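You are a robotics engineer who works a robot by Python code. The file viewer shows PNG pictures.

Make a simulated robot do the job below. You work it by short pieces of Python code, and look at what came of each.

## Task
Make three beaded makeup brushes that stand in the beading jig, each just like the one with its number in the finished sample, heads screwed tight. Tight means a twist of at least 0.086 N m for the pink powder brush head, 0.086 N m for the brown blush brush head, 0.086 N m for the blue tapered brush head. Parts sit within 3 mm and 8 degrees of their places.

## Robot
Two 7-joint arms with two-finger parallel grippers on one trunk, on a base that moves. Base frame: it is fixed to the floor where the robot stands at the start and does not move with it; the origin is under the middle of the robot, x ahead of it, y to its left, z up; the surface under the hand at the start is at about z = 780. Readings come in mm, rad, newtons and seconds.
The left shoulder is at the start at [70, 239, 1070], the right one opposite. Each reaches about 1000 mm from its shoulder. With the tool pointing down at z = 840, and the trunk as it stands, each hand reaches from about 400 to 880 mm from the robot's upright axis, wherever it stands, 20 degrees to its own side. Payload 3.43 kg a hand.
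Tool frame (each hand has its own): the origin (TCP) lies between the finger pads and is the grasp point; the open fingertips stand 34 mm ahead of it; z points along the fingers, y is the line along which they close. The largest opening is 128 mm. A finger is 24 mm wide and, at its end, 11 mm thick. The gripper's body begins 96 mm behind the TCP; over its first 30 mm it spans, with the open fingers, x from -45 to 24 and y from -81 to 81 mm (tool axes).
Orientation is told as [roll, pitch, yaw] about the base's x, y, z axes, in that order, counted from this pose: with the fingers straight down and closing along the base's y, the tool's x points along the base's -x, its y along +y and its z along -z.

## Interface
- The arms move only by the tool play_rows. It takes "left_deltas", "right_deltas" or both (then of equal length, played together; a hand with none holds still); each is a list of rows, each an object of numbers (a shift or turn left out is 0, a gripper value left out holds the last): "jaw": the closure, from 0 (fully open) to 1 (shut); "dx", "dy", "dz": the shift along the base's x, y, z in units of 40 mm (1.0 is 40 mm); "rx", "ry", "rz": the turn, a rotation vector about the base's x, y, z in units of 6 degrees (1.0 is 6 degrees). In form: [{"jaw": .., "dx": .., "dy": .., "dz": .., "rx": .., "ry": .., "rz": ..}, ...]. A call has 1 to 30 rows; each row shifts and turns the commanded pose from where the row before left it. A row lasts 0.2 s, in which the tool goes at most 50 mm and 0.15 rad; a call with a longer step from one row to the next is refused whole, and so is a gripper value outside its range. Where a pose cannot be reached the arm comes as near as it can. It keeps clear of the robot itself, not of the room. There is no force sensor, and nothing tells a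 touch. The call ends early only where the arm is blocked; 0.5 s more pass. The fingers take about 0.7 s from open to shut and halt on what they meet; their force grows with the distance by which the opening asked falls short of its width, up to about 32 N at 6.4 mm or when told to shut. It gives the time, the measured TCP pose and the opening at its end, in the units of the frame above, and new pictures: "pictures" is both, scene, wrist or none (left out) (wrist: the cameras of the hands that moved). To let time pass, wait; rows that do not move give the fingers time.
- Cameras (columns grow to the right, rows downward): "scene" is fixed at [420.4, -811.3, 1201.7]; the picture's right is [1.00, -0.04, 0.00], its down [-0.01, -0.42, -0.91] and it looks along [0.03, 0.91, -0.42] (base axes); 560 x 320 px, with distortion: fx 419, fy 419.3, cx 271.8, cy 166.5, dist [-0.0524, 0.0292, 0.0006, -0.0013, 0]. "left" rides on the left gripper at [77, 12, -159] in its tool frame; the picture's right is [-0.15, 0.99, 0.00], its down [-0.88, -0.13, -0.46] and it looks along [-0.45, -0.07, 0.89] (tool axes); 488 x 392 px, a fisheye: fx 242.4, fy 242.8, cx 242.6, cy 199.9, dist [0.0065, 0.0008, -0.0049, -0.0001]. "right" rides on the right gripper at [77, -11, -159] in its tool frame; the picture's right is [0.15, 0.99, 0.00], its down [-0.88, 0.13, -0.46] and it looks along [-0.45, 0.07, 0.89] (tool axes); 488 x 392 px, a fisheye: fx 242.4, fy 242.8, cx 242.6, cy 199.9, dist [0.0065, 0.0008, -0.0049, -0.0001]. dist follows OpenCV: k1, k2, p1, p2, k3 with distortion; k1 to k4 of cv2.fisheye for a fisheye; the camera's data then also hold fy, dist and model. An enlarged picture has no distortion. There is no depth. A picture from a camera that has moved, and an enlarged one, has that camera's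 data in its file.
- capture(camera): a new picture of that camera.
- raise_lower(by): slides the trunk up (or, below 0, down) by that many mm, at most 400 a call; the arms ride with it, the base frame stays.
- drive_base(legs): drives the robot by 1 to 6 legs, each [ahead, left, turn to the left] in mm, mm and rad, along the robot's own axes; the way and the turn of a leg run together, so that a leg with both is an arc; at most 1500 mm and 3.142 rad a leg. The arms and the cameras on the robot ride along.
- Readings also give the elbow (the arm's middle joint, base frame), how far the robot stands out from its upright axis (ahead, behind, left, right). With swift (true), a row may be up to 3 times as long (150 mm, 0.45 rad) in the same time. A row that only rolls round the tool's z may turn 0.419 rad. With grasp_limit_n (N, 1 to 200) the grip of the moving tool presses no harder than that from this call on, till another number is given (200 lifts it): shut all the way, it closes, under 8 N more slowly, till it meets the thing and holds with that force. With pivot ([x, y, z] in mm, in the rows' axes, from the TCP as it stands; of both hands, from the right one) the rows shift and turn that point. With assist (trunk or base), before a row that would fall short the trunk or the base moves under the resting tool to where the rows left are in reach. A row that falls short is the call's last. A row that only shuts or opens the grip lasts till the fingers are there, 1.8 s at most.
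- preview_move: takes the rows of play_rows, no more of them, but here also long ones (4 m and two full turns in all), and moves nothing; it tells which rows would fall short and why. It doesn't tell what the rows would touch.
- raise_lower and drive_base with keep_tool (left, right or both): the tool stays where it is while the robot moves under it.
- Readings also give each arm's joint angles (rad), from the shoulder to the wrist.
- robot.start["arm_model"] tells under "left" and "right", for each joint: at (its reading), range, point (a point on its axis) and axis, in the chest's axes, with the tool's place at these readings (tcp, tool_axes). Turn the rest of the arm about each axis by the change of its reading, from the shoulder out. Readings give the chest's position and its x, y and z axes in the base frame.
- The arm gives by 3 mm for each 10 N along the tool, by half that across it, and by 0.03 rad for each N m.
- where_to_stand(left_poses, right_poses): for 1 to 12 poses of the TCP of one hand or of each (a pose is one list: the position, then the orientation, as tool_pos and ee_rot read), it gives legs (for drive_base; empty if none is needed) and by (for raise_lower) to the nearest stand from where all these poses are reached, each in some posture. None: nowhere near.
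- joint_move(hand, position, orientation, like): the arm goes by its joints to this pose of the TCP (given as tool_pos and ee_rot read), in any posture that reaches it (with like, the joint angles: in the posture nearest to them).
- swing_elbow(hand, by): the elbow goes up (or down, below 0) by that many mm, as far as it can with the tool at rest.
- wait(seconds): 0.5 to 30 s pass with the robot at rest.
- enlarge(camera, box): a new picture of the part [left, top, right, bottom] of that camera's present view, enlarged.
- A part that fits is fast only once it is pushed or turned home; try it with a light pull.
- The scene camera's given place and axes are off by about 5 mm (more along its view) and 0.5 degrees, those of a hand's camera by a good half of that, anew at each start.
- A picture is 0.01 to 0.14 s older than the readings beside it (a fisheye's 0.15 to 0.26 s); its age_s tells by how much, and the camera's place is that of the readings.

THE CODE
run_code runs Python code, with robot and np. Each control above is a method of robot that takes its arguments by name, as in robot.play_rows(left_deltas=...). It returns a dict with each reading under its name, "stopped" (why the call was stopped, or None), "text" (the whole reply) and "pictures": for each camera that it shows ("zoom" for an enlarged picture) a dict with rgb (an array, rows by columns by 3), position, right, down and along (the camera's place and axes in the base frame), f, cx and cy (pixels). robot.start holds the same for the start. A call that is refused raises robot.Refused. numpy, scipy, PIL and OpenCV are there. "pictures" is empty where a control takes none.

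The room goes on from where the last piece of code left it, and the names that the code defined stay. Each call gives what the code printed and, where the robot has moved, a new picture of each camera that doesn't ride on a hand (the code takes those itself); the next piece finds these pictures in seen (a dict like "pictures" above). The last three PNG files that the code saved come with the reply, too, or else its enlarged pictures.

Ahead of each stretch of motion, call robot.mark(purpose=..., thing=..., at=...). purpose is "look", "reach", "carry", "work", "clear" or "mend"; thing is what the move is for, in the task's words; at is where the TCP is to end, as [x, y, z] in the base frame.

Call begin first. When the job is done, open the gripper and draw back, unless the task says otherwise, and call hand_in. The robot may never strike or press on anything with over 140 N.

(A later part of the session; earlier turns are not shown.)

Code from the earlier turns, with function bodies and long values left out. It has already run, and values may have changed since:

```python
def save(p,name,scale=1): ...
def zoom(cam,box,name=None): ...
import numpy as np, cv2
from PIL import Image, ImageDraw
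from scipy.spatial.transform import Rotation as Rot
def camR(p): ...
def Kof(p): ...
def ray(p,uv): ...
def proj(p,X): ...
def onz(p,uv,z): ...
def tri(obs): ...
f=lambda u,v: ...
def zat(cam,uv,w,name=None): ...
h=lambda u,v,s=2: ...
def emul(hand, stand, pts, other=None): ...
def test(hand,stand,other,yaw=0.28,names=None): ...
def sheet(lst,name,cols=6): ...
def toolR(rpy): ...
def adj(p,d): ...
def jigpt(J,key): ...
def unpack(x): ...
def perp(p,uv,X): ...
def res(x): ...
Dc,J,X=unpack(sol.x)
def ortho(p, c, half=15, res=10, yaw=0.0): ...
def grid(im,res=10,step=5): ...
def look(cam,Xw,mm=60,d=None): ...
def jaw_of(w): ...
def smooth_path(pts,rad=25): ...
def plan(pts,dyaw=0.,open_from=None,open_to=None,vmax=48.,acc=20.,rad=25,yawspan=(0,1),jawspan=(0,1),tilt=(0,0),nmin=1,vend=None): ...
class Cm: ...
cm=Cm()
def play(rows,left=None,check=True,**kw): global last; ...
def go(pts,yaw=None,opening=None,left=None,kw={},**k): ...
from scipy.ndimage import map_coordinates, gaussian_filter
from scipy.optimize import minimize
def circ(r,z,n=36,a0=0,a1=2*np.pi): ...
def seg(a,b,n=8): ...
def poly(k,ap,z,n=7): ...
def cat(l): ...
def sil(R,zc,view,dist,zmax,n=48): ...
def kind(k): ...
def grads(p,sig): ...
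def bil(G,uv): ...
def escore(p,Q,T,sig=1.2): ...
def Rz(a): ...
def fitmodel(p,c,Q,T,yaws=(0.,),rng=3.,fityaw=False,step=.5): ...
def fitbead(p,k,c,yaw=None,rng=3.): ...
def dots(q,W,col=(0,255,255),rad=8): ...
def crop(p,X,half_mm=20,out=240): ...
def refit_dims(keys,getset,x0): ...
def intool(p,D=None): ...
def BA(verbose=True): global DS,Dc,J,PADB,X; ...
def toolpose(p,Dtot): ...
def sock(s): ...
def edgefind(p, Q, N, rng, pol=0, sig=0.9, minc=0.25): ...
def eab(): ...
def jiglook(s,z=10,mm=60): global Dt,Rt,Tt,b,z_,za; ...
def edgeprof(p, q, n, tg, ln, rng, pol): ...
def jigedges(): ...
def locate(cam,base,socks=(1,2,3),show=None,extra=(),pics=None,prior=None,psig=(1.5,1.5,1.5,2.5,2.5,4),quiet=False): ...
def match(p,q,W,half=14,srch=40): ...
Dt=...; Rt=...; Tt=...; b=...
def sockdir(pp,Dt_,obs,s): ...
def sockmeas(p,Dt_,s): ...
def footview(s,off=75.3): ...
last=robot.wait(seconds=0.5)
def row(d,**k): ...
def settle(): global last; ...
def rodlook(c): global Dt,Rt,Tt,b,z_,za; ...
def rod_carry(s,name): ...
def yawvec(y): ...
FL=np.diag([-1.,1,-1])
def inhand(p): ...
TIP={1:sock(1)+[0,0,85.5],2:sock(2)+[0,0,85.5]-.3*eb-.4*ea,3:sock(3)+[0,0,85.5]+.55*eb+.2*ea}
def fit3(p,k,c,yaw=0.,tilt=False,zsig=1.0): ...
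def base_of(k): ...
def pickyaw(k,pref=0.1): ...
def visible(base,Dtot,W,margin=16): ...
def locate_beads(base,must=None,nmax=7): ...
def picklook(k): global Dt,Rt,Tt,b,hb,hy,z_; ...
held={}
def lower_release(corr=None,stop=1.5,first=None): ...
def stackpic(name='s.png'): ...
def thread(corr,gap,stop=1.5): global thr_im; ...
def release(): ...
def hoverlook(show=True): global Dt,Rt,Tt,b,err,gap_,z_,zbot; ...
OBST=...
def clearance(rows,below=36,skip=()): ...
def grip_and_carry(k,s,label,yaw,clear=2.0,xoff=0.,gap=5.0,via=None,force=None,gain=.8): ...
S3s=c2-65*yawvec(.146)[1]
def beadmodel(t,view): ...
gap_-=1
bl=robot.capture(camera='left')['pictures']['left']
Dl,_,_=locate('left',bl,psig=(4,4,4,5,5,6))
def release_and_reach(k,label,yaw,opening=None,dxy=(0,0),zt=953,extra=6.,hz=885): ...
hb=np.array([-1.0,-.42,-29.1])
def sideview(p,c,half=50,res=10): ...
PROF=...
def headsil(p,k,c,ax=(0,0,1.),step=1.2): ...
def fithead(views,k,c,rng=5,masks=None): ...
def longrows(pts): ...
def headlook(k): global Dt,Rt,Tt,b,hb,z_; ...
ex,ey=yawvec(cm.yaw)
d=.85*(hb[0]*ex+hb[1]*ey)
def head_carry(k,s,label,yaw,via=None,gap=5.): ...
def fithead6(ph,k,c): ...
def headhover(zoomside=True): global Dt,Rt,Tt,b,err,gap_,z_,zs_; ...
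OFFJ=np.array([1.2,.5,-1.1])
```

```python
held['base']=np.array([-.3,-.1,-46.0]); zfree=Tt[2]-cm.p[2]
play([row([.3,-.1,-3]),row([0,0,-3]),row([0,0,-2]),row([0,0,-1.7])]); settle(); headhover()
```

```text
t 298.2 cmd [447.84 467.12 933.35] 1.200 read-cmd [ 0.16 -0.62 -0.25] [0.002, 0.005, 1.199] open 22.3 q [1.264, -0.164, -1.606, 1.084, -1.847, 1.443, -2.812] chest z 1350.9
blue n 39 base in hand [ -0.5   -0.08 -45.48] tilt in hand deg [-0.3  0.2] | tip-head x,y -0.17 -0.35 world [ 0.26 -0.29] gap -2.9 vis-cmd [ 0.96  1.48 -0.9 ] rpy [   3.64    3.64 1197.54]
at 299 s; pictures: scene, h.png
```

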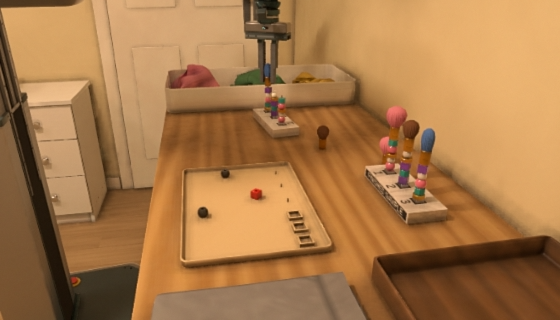

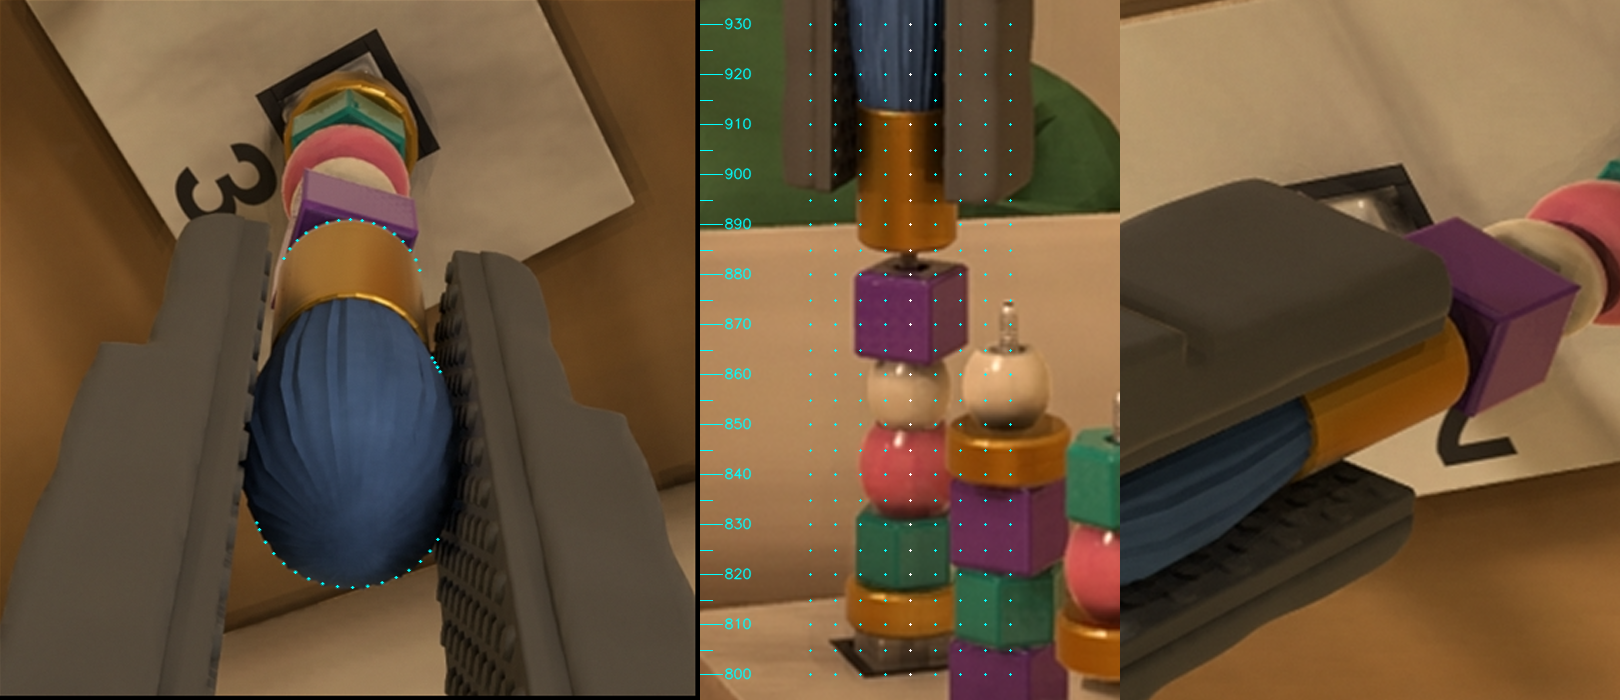

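```python
play([row([0,0,-2]),row([0,0,-1.5])]); settle(); headhover()
```

```text
t 299.7 cmd [447.84 467.12 929.85] 1.200 read-cmd [ 0.26 -1.22  1.45] [0.006, 0.0, 1.199] open 22.3 q [1.26, -0.162, -1.607, 1.08, -1.847, 1.436, -2.817] chest z 1350.9
blue n 37 base in hand [ -0.47  -0.16 -45.7 ] tilt in hand deg [-0.1  0.3] | tip-head x,y -0.06 -0.1 world [ 0.07 -0.1 ] gap -5.4 vis-cmd [1.1  1.19 0.26] rpy [   5.06    1.79 1196.89]
at 300 s; pictures: scene, h.png
```

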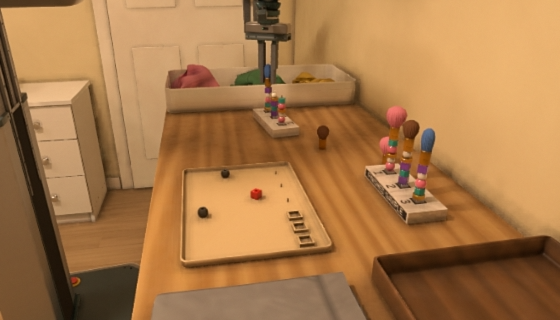

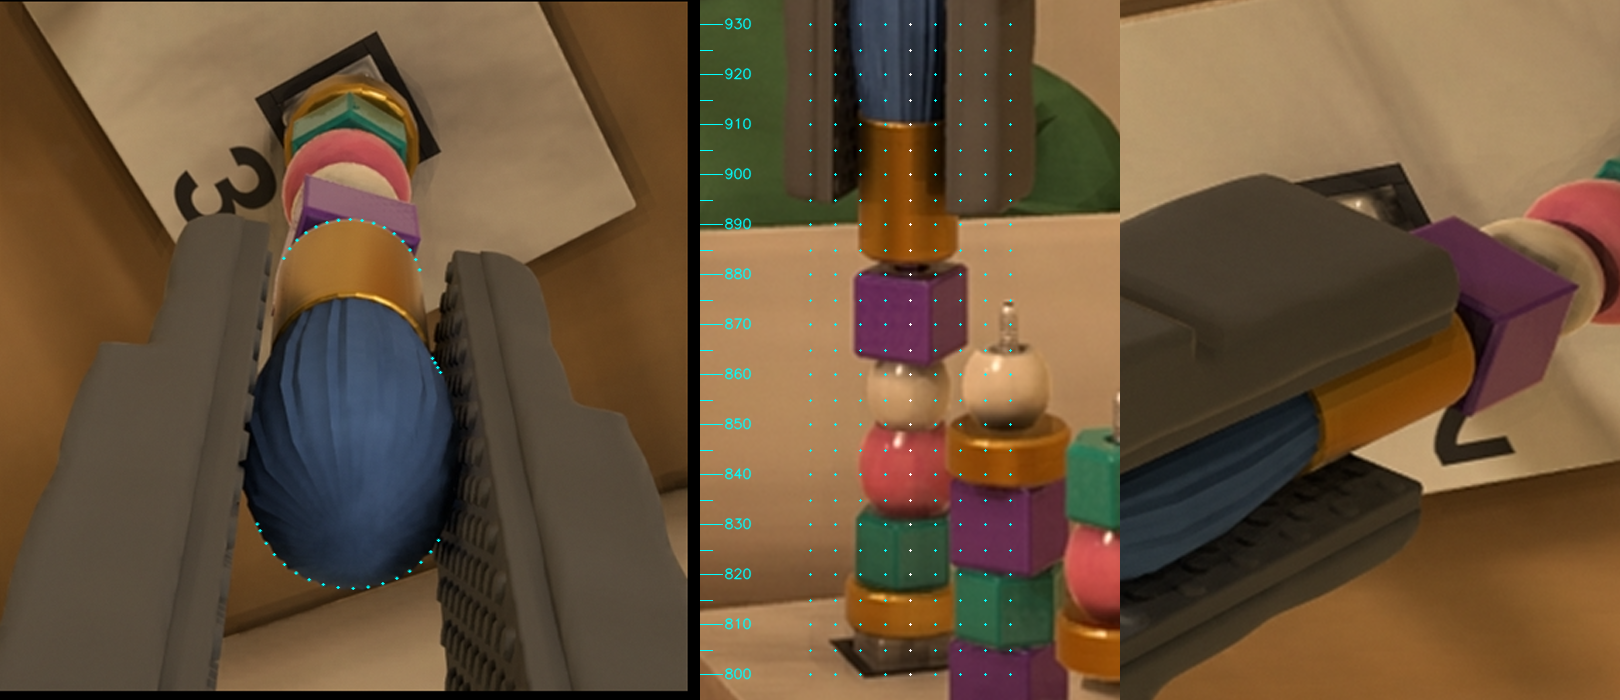

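```python
def unwrap(ph,k,c,h0,h1,span=65,res=.5):
    hh=np.arange(h1,h0,-.1); th=np.radians(np.arange(-span,span+.01,res)); pr=np.array(PROF[k]); r_=np.interp(hh,pr[:,0],pr[:,1])
    v=ph['position']-c; a0=np.arctan2(v[1],v[0])
    W=np.stack([c[0]+r_[:,None]*np.cos(a0+th),c[1]+r_[:,None]*np.sin(a0+th),c[2]+hh[:,None]+0*th],-1); uv=proj(ph,W.reshape(-1,3)).astype(np.float32)
    return cv2.remap(ph['rgb'],uv[:,0].reshape(W.shape[:2]),uv[:,1].reshape(W.shape[:2]),cv2.INTER_CUBIC)
UW=[]
def slipview(label):
    k=held['k']; ph=inhand(z_); c=fithead6(ph,k,held['base'])[0]; u=unwrap(ph,k,c,40,58).astype(float).mean(2)
    u=(u-gaussian_filter(u,(20,14)))/(gaussian_filter(u,(20,14))+5); UW.append((label,np.clip(128+u*600,0,255).astype(np.uint8)))
    sheet([(l,np.dstack([cv2.resize(im,(783,180))]*3)) for l,im in UW[-6:]],'u.png',2)
def roll(a,step=.33):
    n=int(np.ceil(abs(a)/step))+1; v=np.ones(n); v[0]=v[-1]=.5; v*=a/v.sum(); return [dict(rz=float(np.degrees(x)/6)) for x in v]
slipview('start')
robot.mark(purpose='work',thing='screw the blue tapered brush head onto rod 3',at=[TIP[3][0],TIP[3][1],928])
play(roll(-2.9)); settle(); headhover(); slipview('2.9')
```

```text
t 302.8 cmd [447.84 467.12 929.85] -1.700 read-cmd [ 0.16 -1.12  1.05] [0.001, 0.002, -1.7] open 22.3 q [1.087, -0.182, -1.304, 1.084, -2.161, 1.632, -0.002] chest z 1351.1
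blue n 20 base in hand [ -0.12  -0.32 -45.65] tilt in hand deg [-0.6  0.4] | tip-head x,y 0.69 0.1 world [ 0.01 -0.69] gap -5.4 vis-cmd [1.08 1.21 0.26] rpy [    2.58    -1.41 -1699.04]
at 303 s; pictures: scene, h.png, u.png
```

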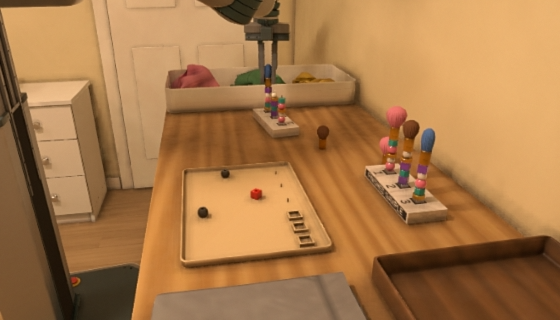

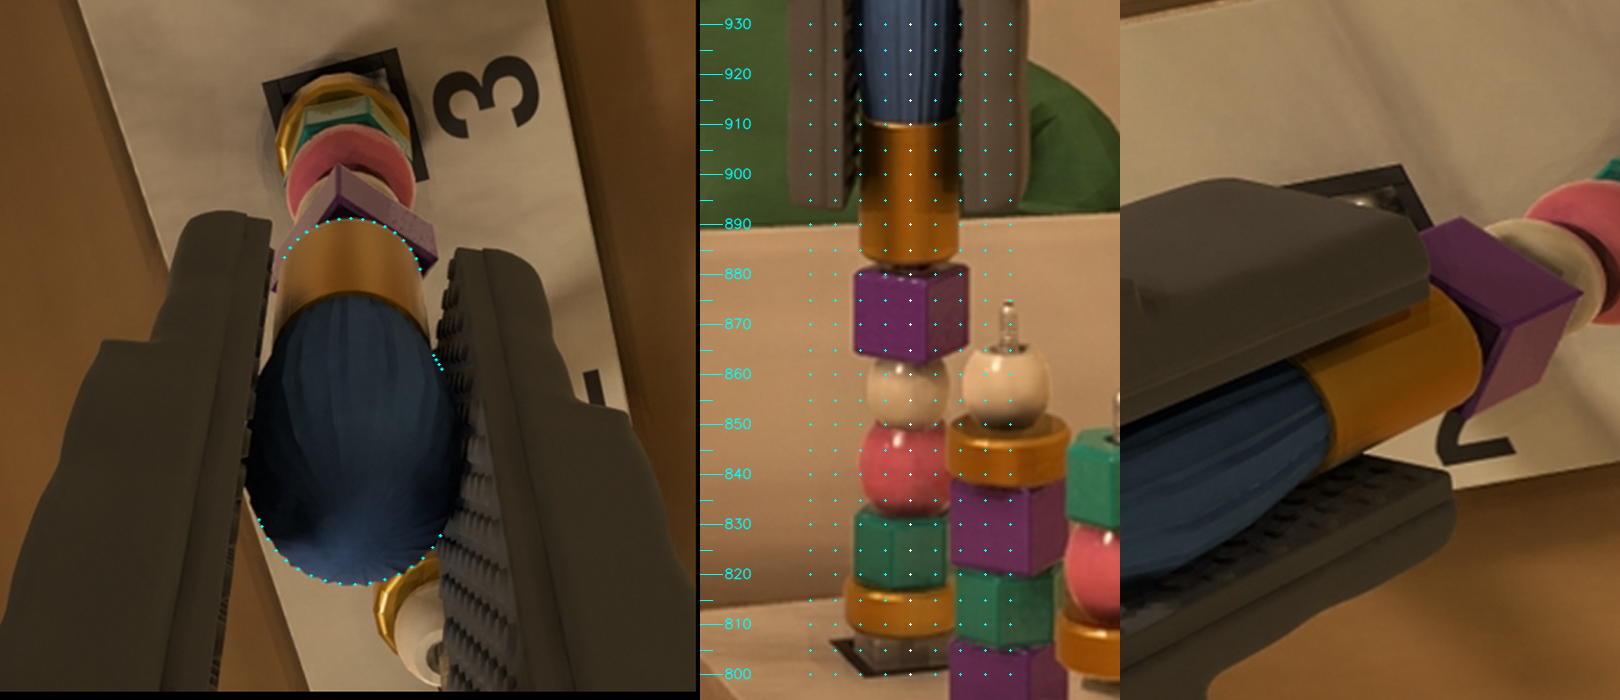

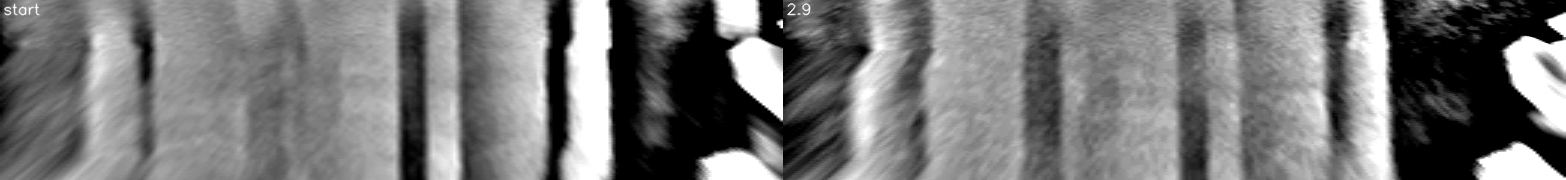

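```python
def ferr_z(zs,s):
    # height of the ferrule's top and bottom near edges in the scene zoom
    v=TIP[s]-zs['position']; v[2]=0; v/=np.linalg.norm(v); e=np.array([v[1],-v[0],0]); zz=np.arange(872,925,.05); us=np.linspace(-3,3,13)
    W=np.array([[np.r_[(TIP[s]+u*e-v*np.sqrt(100-u*u))[:2],z] for z in zz] for u in us]); uv=proj(zs,W.reshape(-1,3)); I=zs['rgb'].astype(float)
    ch=[map_coordinates(I[...,c],[uv[:,1],uv[:,0]],order=1).reshape(len(us),-1).mean(0) for c in range(3)]
    g=np.array([gaussian_filter(c,6,order=1) for c in ch]); m=np.linalg.norm(g,axis=0)
    top=zz[np.argmax(np.where((zz>904)&(zz<922),-g[1]-g[0],0))]; bot=zz[np.argmax(np.where((zz>top-30.5)&(zz<top-26),m,0))]
    return round(top,2),round(bot,2)
print(ferr_z(zs_,3))
play([row([0,-.4,-1.0],rz=-1.0)]+roll(-2.7)); settle(); headhover(); slipview('5.7'); print(ferr_z(zs_,3))
```

```text
(np.float64(912.4), np.float64(881.9))
t 305.9 cmd [447.84 466.72 928.85] -4.505 read-cmd [0.16 0.08 1.35] [0.001, 0.001, 1.781] open 22.3 q [0.984, -0.22, -1.114, 1.082, -2.363, 1.737, 2.714] chest z 1350.9
blue n 35 base in hand [ -0.38  -0.16 -45.63] tilt in hand deg [-0.3  0.2] | tip-head x,y 0.36 -0.61 world [0.53 0.47] gap -6.6 vis-cmd [0.22 1.07 0.08] rpy [   2.65    4.13 1776.32]
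(np.float64(911.45), np.float64(881.4))
at 306 s; pictures: scene, h.png, u.png
```

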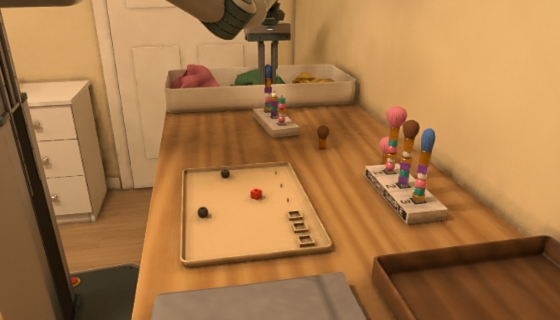

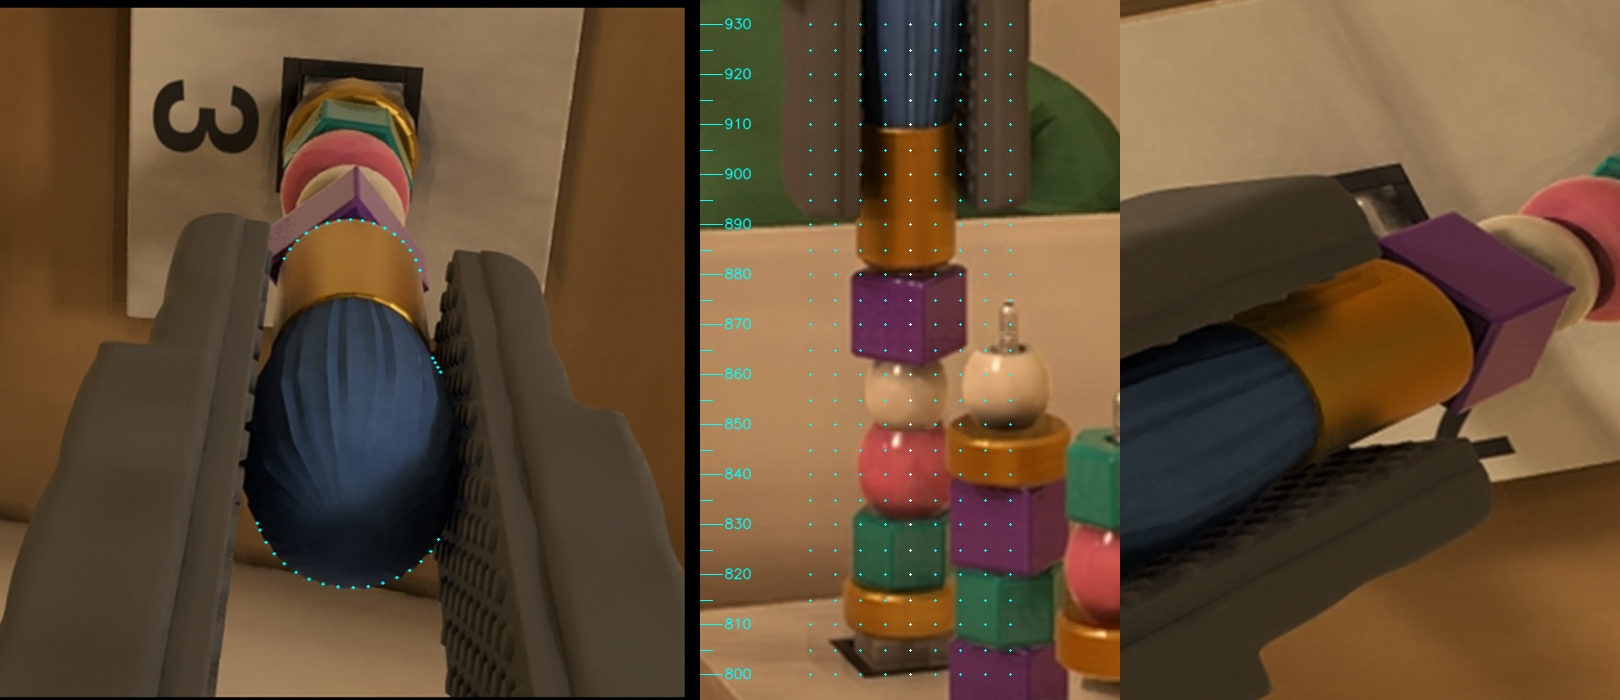

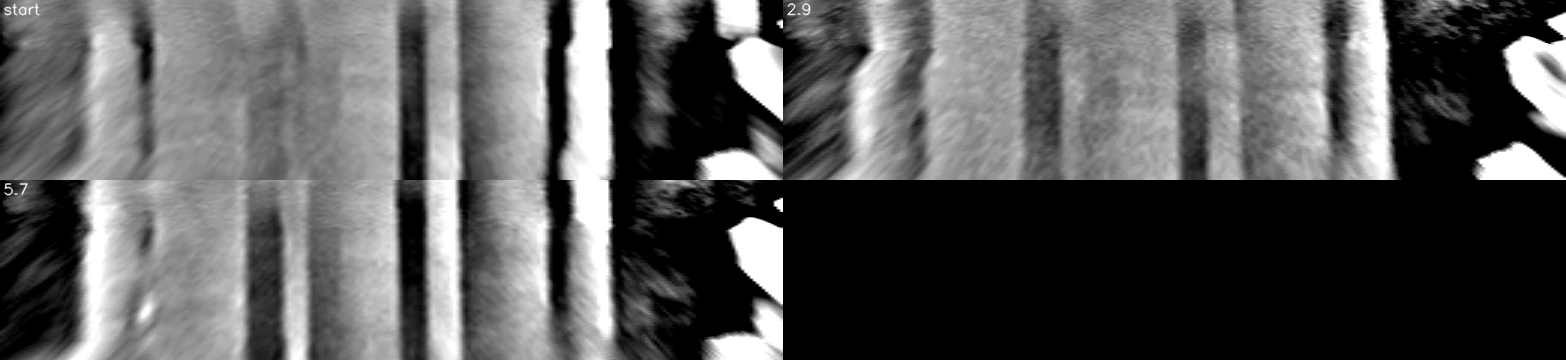

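```python
play([row([0,0,.9]),dict(jaw=jaw_of(34))]+roll(5.7,.41)); settle()
held['base']=np.array([0,0,-45.6]); headhover(); slipview('back'); print(ferr_z(zs_,3))
```

```text
t 310.4 cmd [447.84 466.72 929.75] 1.195 read-cmd [-0.14  0.88 -0.95] [0.004, 0.005, 1.199] open 34.5 q [1.309, -0.168, -1.693, 1.079, -1.765, 1.382, -2.801] chest z 1350.1
blue n 37 base in hand [ -0.33   0.56 -45.49] tilt in hand deg [-0.2  0.2] | tip-head x,y 0.43 -0.21 world [0.36 0.32] gap -6.6 vis-cmd [ 1.44  0.91 -1.06] rpy [   4.23    4.53 1195.45]
(np.float64(911.6), np.float64(881.55))
at 311 s; pictures: scene, h.png, u.png
```

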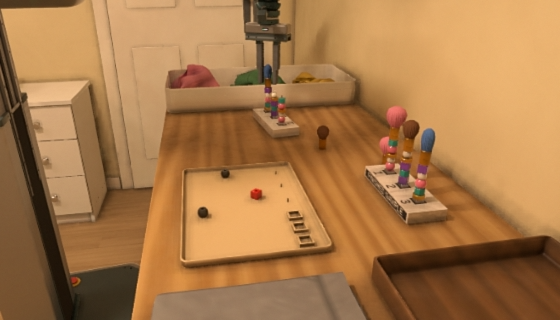

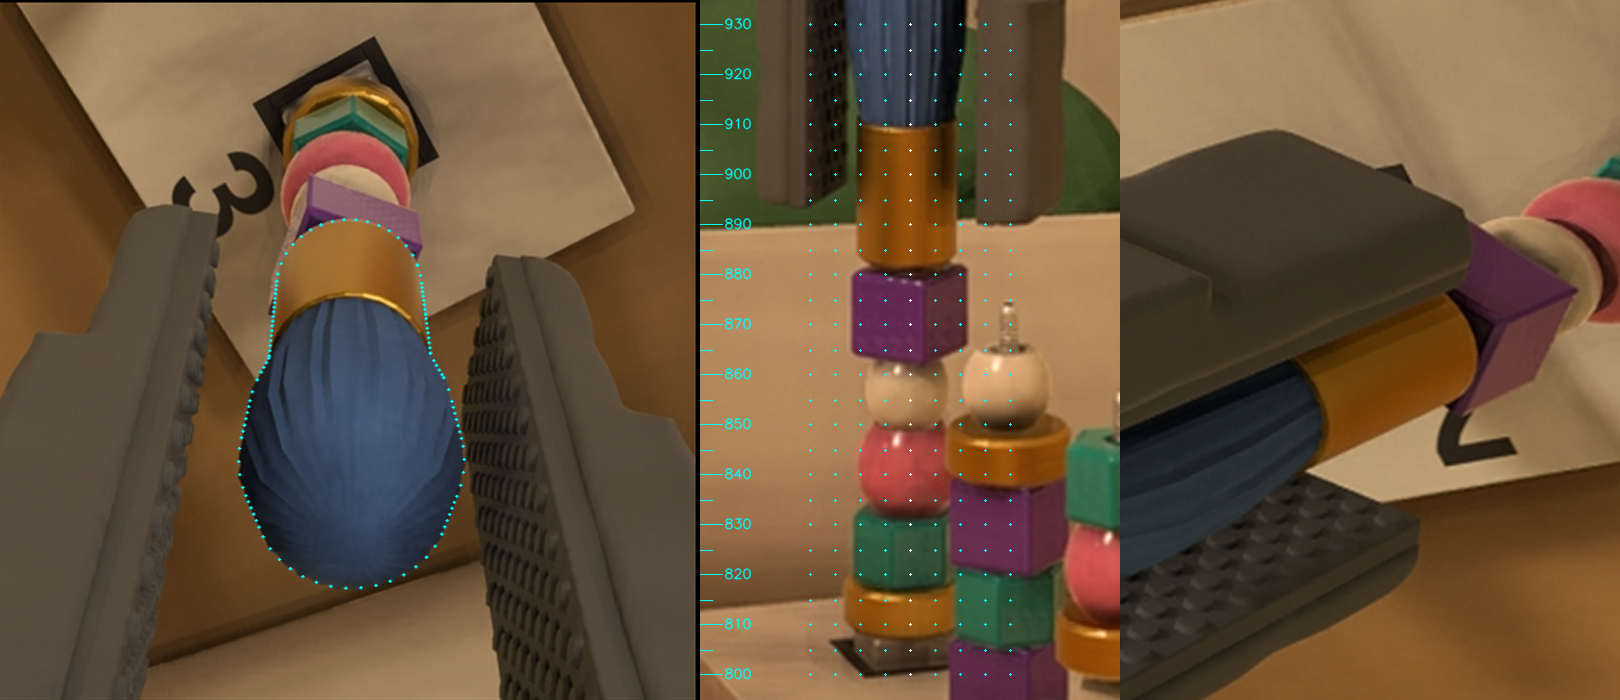

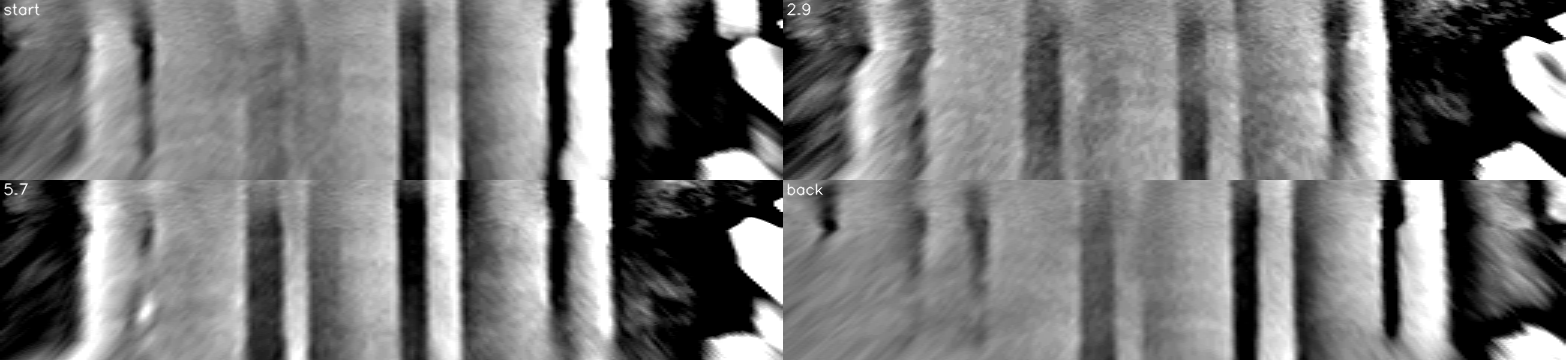

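```python
ex,ey=yawvec(cm.yaw)
play([row(-.25*ex+.3*ey),{'jaw':1.0}]); print(last['right_opening'])
play([row([0,0,-1.3],rz=-1.0)]+roll(-1.9)); settle(); headhover(); slipview('+2.0'); print(ferr_z(zs_,3))
```

```text
t 312.9 cmd [447.47 466.59 929.75] 1.195 read-cmd [-0.77  0.81 -0.75] [0.004, 0.005, 1.195] open 22.7 q [1.307, -0.168, -1.693, 1.077, -1.763, 1.384, -2.798] chest z 1350.1
22.7
t 315.0 cmd [447.47 466.59 928.45] -0.809 read-cmd [-0.27  0.91  0.25] [-0.005, 0.002, -0.814] open 22.7 q [1.234, -0.166, -1.569, 1.072, -1.89, 1.464, -0.815] chest z 1351.6
blue n 17 base in hand [ -0.25  -0.26 -45.09] tilt in hand deg [-0.3  0.2] | tip-head x,y 0.29 -0.08 world [ 0.14 -0.27] gap -7.4 vis-cmd [ 1.65  1.61 -0.9 ] rpy [  -5.97   -1.11 -816.35]
(np.float64(911.45), np.float64(884.15))
at 315 s; pictures: scene, h.png, u.png
```

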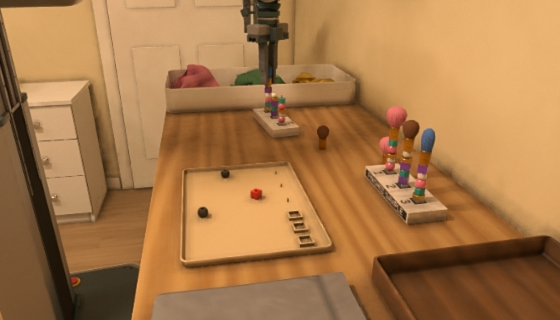

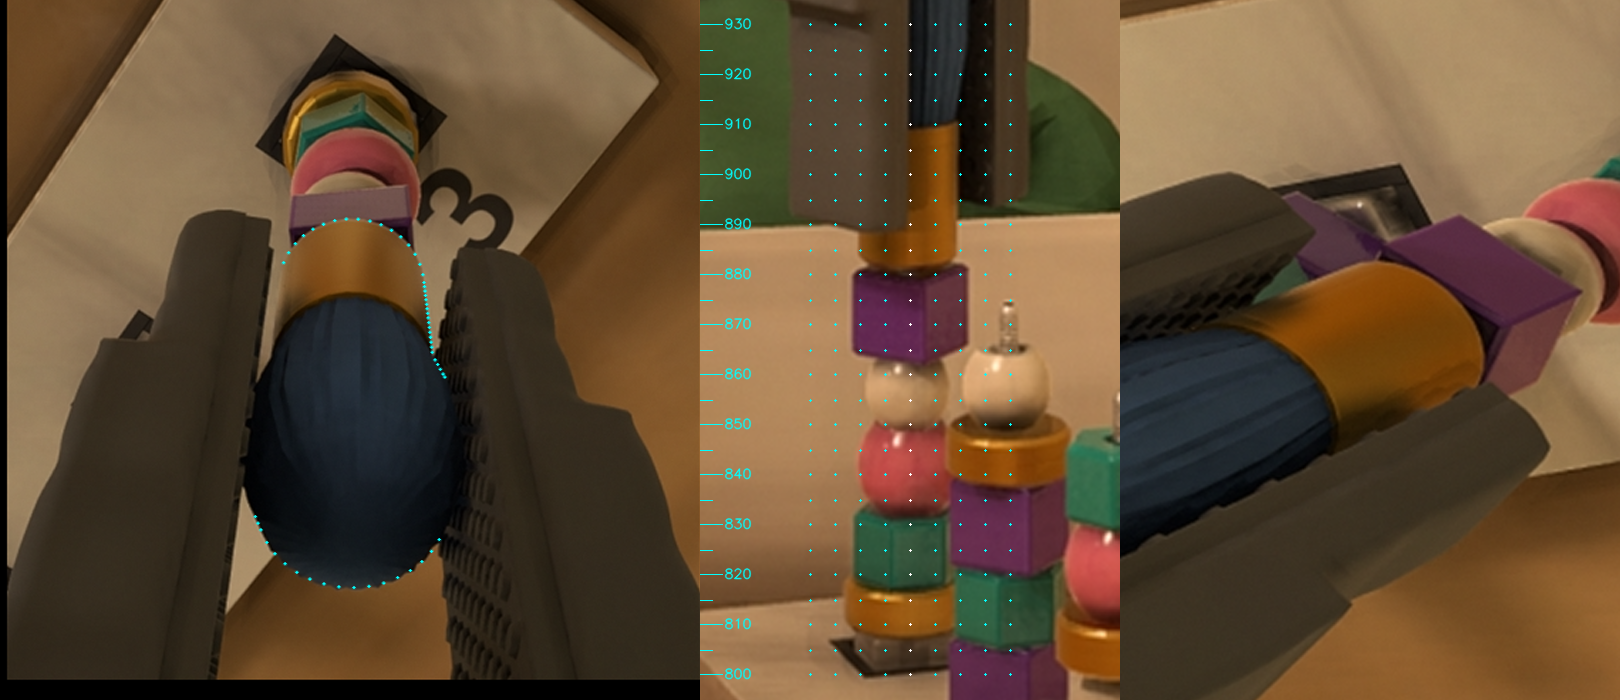

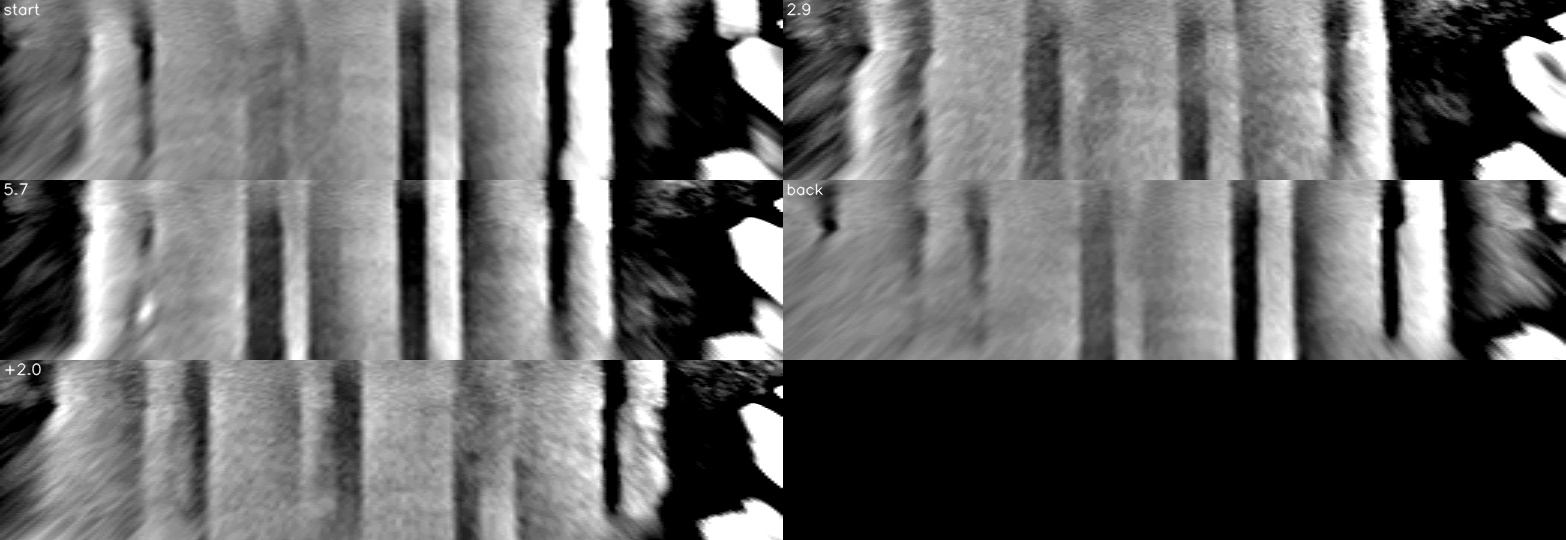

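```python
def gapview(zs,c,z0=883,half=18,res=20):
    v=np.array(c)-zs['position']; v[2]=0; v/=np.linalg.norm(v); e=np.array([v[1],-v[0],0]); n=int(2*half*res); g=(np.arange(n)-(n-1)/2)/res
    U,V=np.meshgrid(g,g); W=np.r_[c[:2],z0]+U.reshape(-1,1)*e-V.reshape(-1,1)*np.array([0,0,1.]); uv=proj(zs,W).astype(np.float32)
    im=cv2.remap(zs['rgb'],uv[:,0].reshape(U.shape),uv[:,1].reshape(U.shape),cv2.INTER_CUBIC)
    for z in range(int(z0-half)+1,int(z0+half)):
        yy=int(round((n-1)/2-(z-z0)*res)); cv2.line(im,(0,yy),(10 if z%5 else 22,yy),(0,255,255),1); cv2.circle(im,(n//2,yy),1,(0,255,255),-1)
        if z%5==0: cv2.putText(im,str(z),(24,yy+4),0,.45,(0,255,255),1,cv2.LINE_AA)
    return im
zsam=adj(look('scene',np.r_[S3s[:2],880],30),Dc['scene'])
Image.fromarray(np.hstack([gapview(zs_,TIP[3]),gapview(zsam,S3s)])).save('g.png')
print(np.degrees(np.arctan2(zs_['position'][2]-882,np.linalg.norm((TIP[3]-zs_['position'])[:2]))),np.degrees(np.arctan2(zs_['position'][2]-882,np.linalg.norm((S3s-zs_['position'])[:2]))))
```

```text
14.04835951269868 22.856911514213458
at 315 s; pictures: g.png
```

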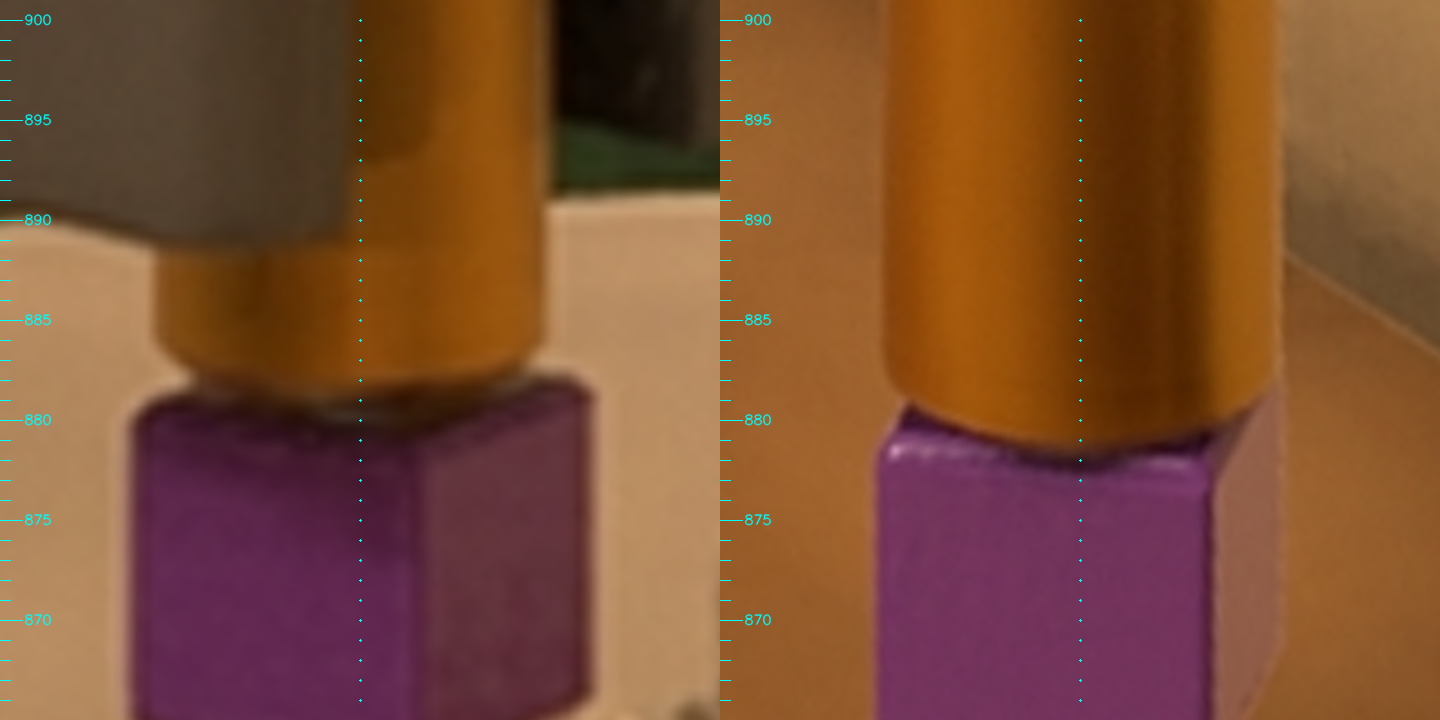

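```python
GV=[gapview(zs_,TIP[3],half=14)]
def gapsheet(s):
    GV.append(gapview(zs_,TIP[s],half=14)); Image.fromarray(np.hstack(GV[-3:])).save('g.png')
play([row([0,0,-.8],rz=-1.0)]+roll(-3.6)); settle(); headhover(); slipview('+5.7'); print(ferr_z(zs_,3)); gapsheet(3)
```

```text
t 318.5 cmd [447.47 466.59 927.65] -4.514 read-cmd [1.03 0.61 0.65] [0.005, 0.002, 1.764] open 22.7 q [0.995, -0.22, -1.134, 1.072, -2.34, 1.724, 2.737] chest z 1351.1
blue n 36 base in hand [ -0.33  -0.23 -45.02] tilt in hand deg [-0.2  0.1] | tip-head x,y 0.02 -0.12 world [0.12 0.04] gap -7.8 vis-cmd [ 1.08  1.68 -0.54] rpy [   5.84    6.02 1760.14]
(np.float64(910.75), np.float64(881.55))
at 319 s; pictures: scene, h.png, u.png, g.png
```

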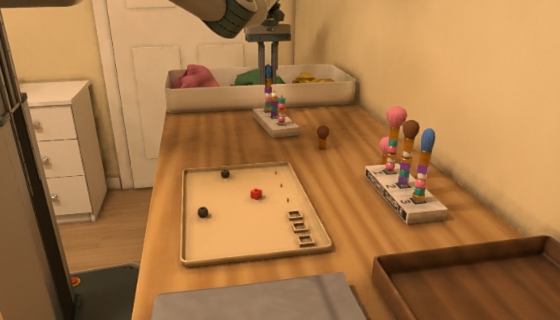

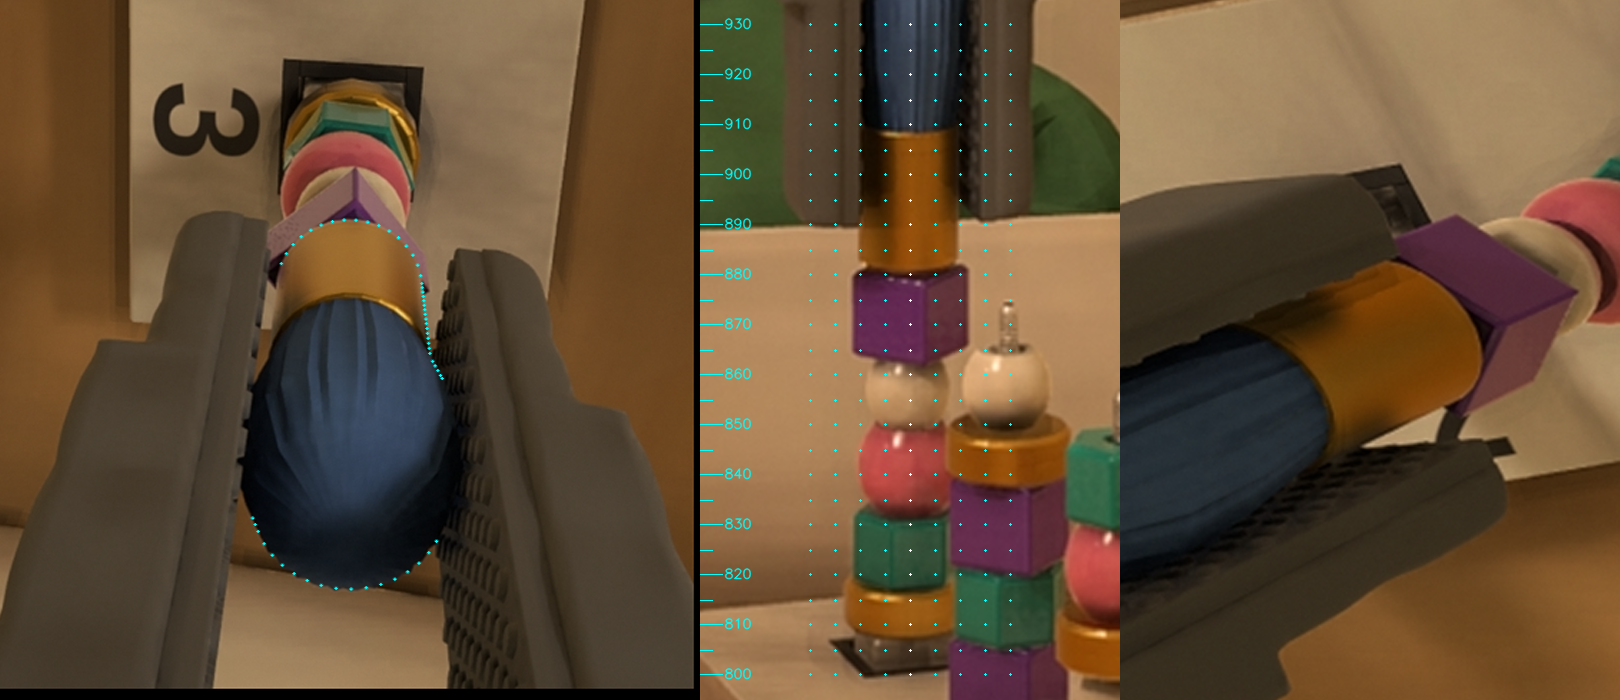

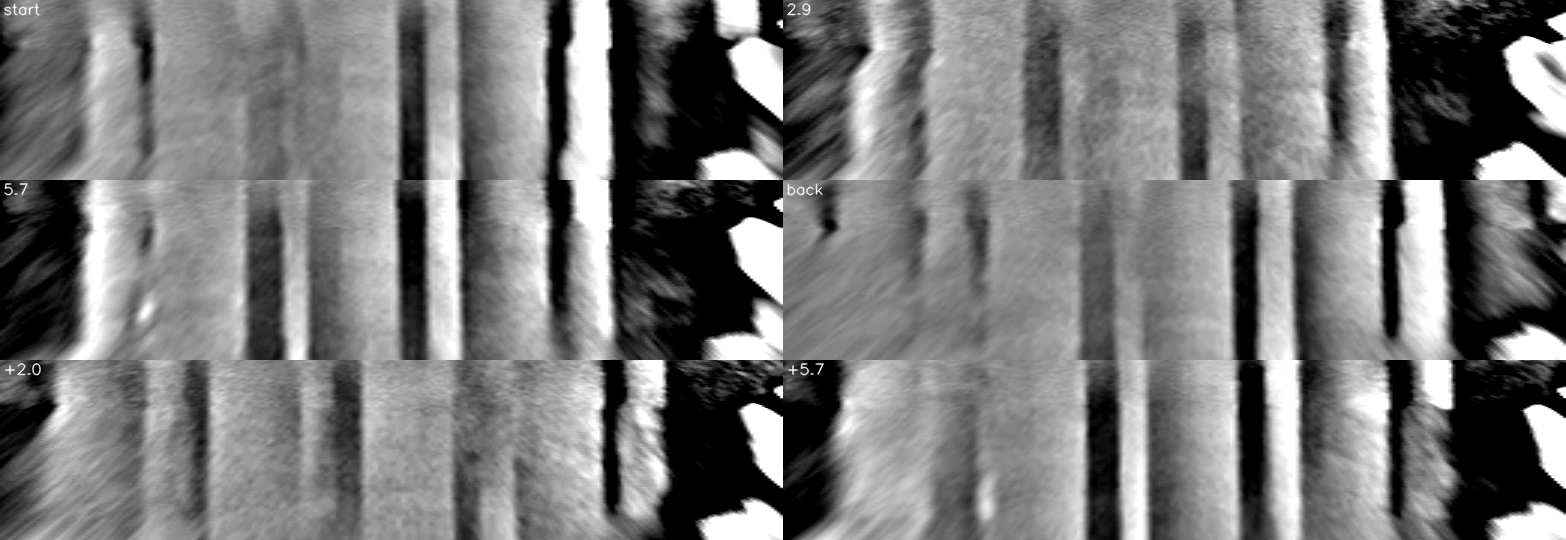

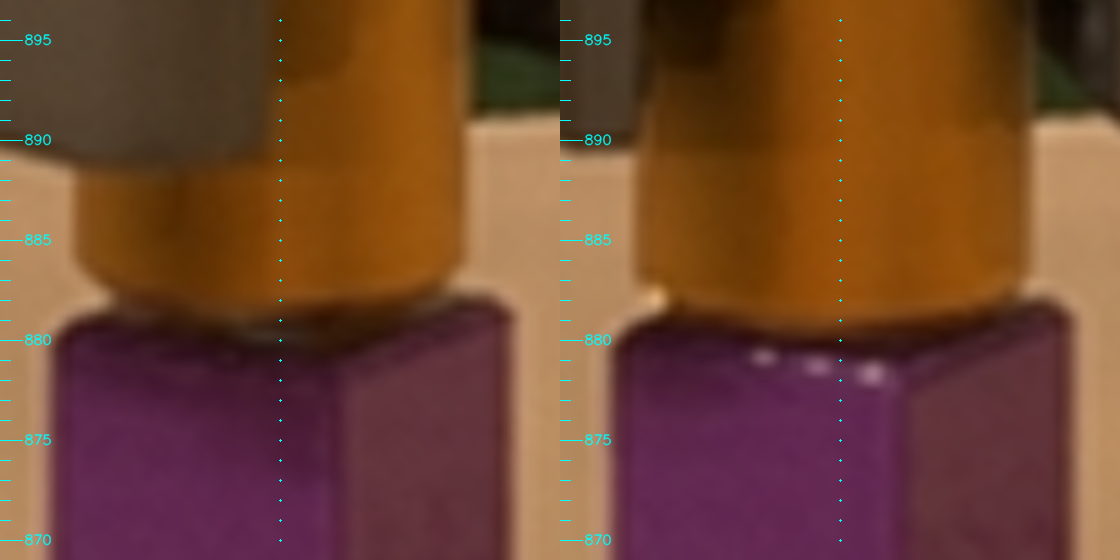

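```python
def rewind(a,w):
    play([row([0,0,.5]),dict(jaw=jaw_of(w))]+roll(a,.41)+[{'jaw':1.0}])
rewind(5.7,34); settle(); held['base']=np.array([0,0,-45.2]); UW.clear(); headhover(); slipview('regrip'); print(ferr_z(zs_,3))
play([row([0,0,-.9],rz=-1.0)]+roll(-2.8)); settle(); headhover(); slipview('+2.9'); print(ferr_z(zs_,3)); gapsheet(3)
```

```text
t 324.8 cmd [447.47 466.59 928.15] 1.186 read-cmd [ 1.53  0.11 -0.35] [0.004, 0.003, 1.187] open 22.4 q [1.307, -0.169, -1.702, 1.075, -1.759, 1.374, -2.789] chest z 1349.4
blue n 38 base in hand [ -0.37  -0.13 -44.31] tilt in hand deg [-0.4 -0.2] | tip-head x,y 0.27 0.03 world [0.07 0.26] gap -8.0 vis-cmd [ 1.39  1.48 -1.94] rpy [   1.84    6.15 1184.17]
(np.float64(911.15), np.float64(881.9))
t 328.5 cmd [447.47 466.59 927.25] -1.719 read-cmd [1.33 0.41 0.55] [-0.003, -0.001, -1.719] open 22.4 q [1.192, -0.164, -1.494, 1.079, -1.965, 1.51, 0.077] chest z 1349.7
blue n 18 base in hand [  0.01   0.05 -45.25] tilt in hand deg [-0.1 -0.3] | tip-head x,y 0.27 0.46 world [ 0.42 -0.34] gap -8.8 vis-cmd [ 0.86  1.65 -0.92] rpy [   -0.58    -4.   -1719.7 ]
(np.float64(910.8), np.float64(881.85))
at 329 s; pictures: scene, h.png, u.png, g.png
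```

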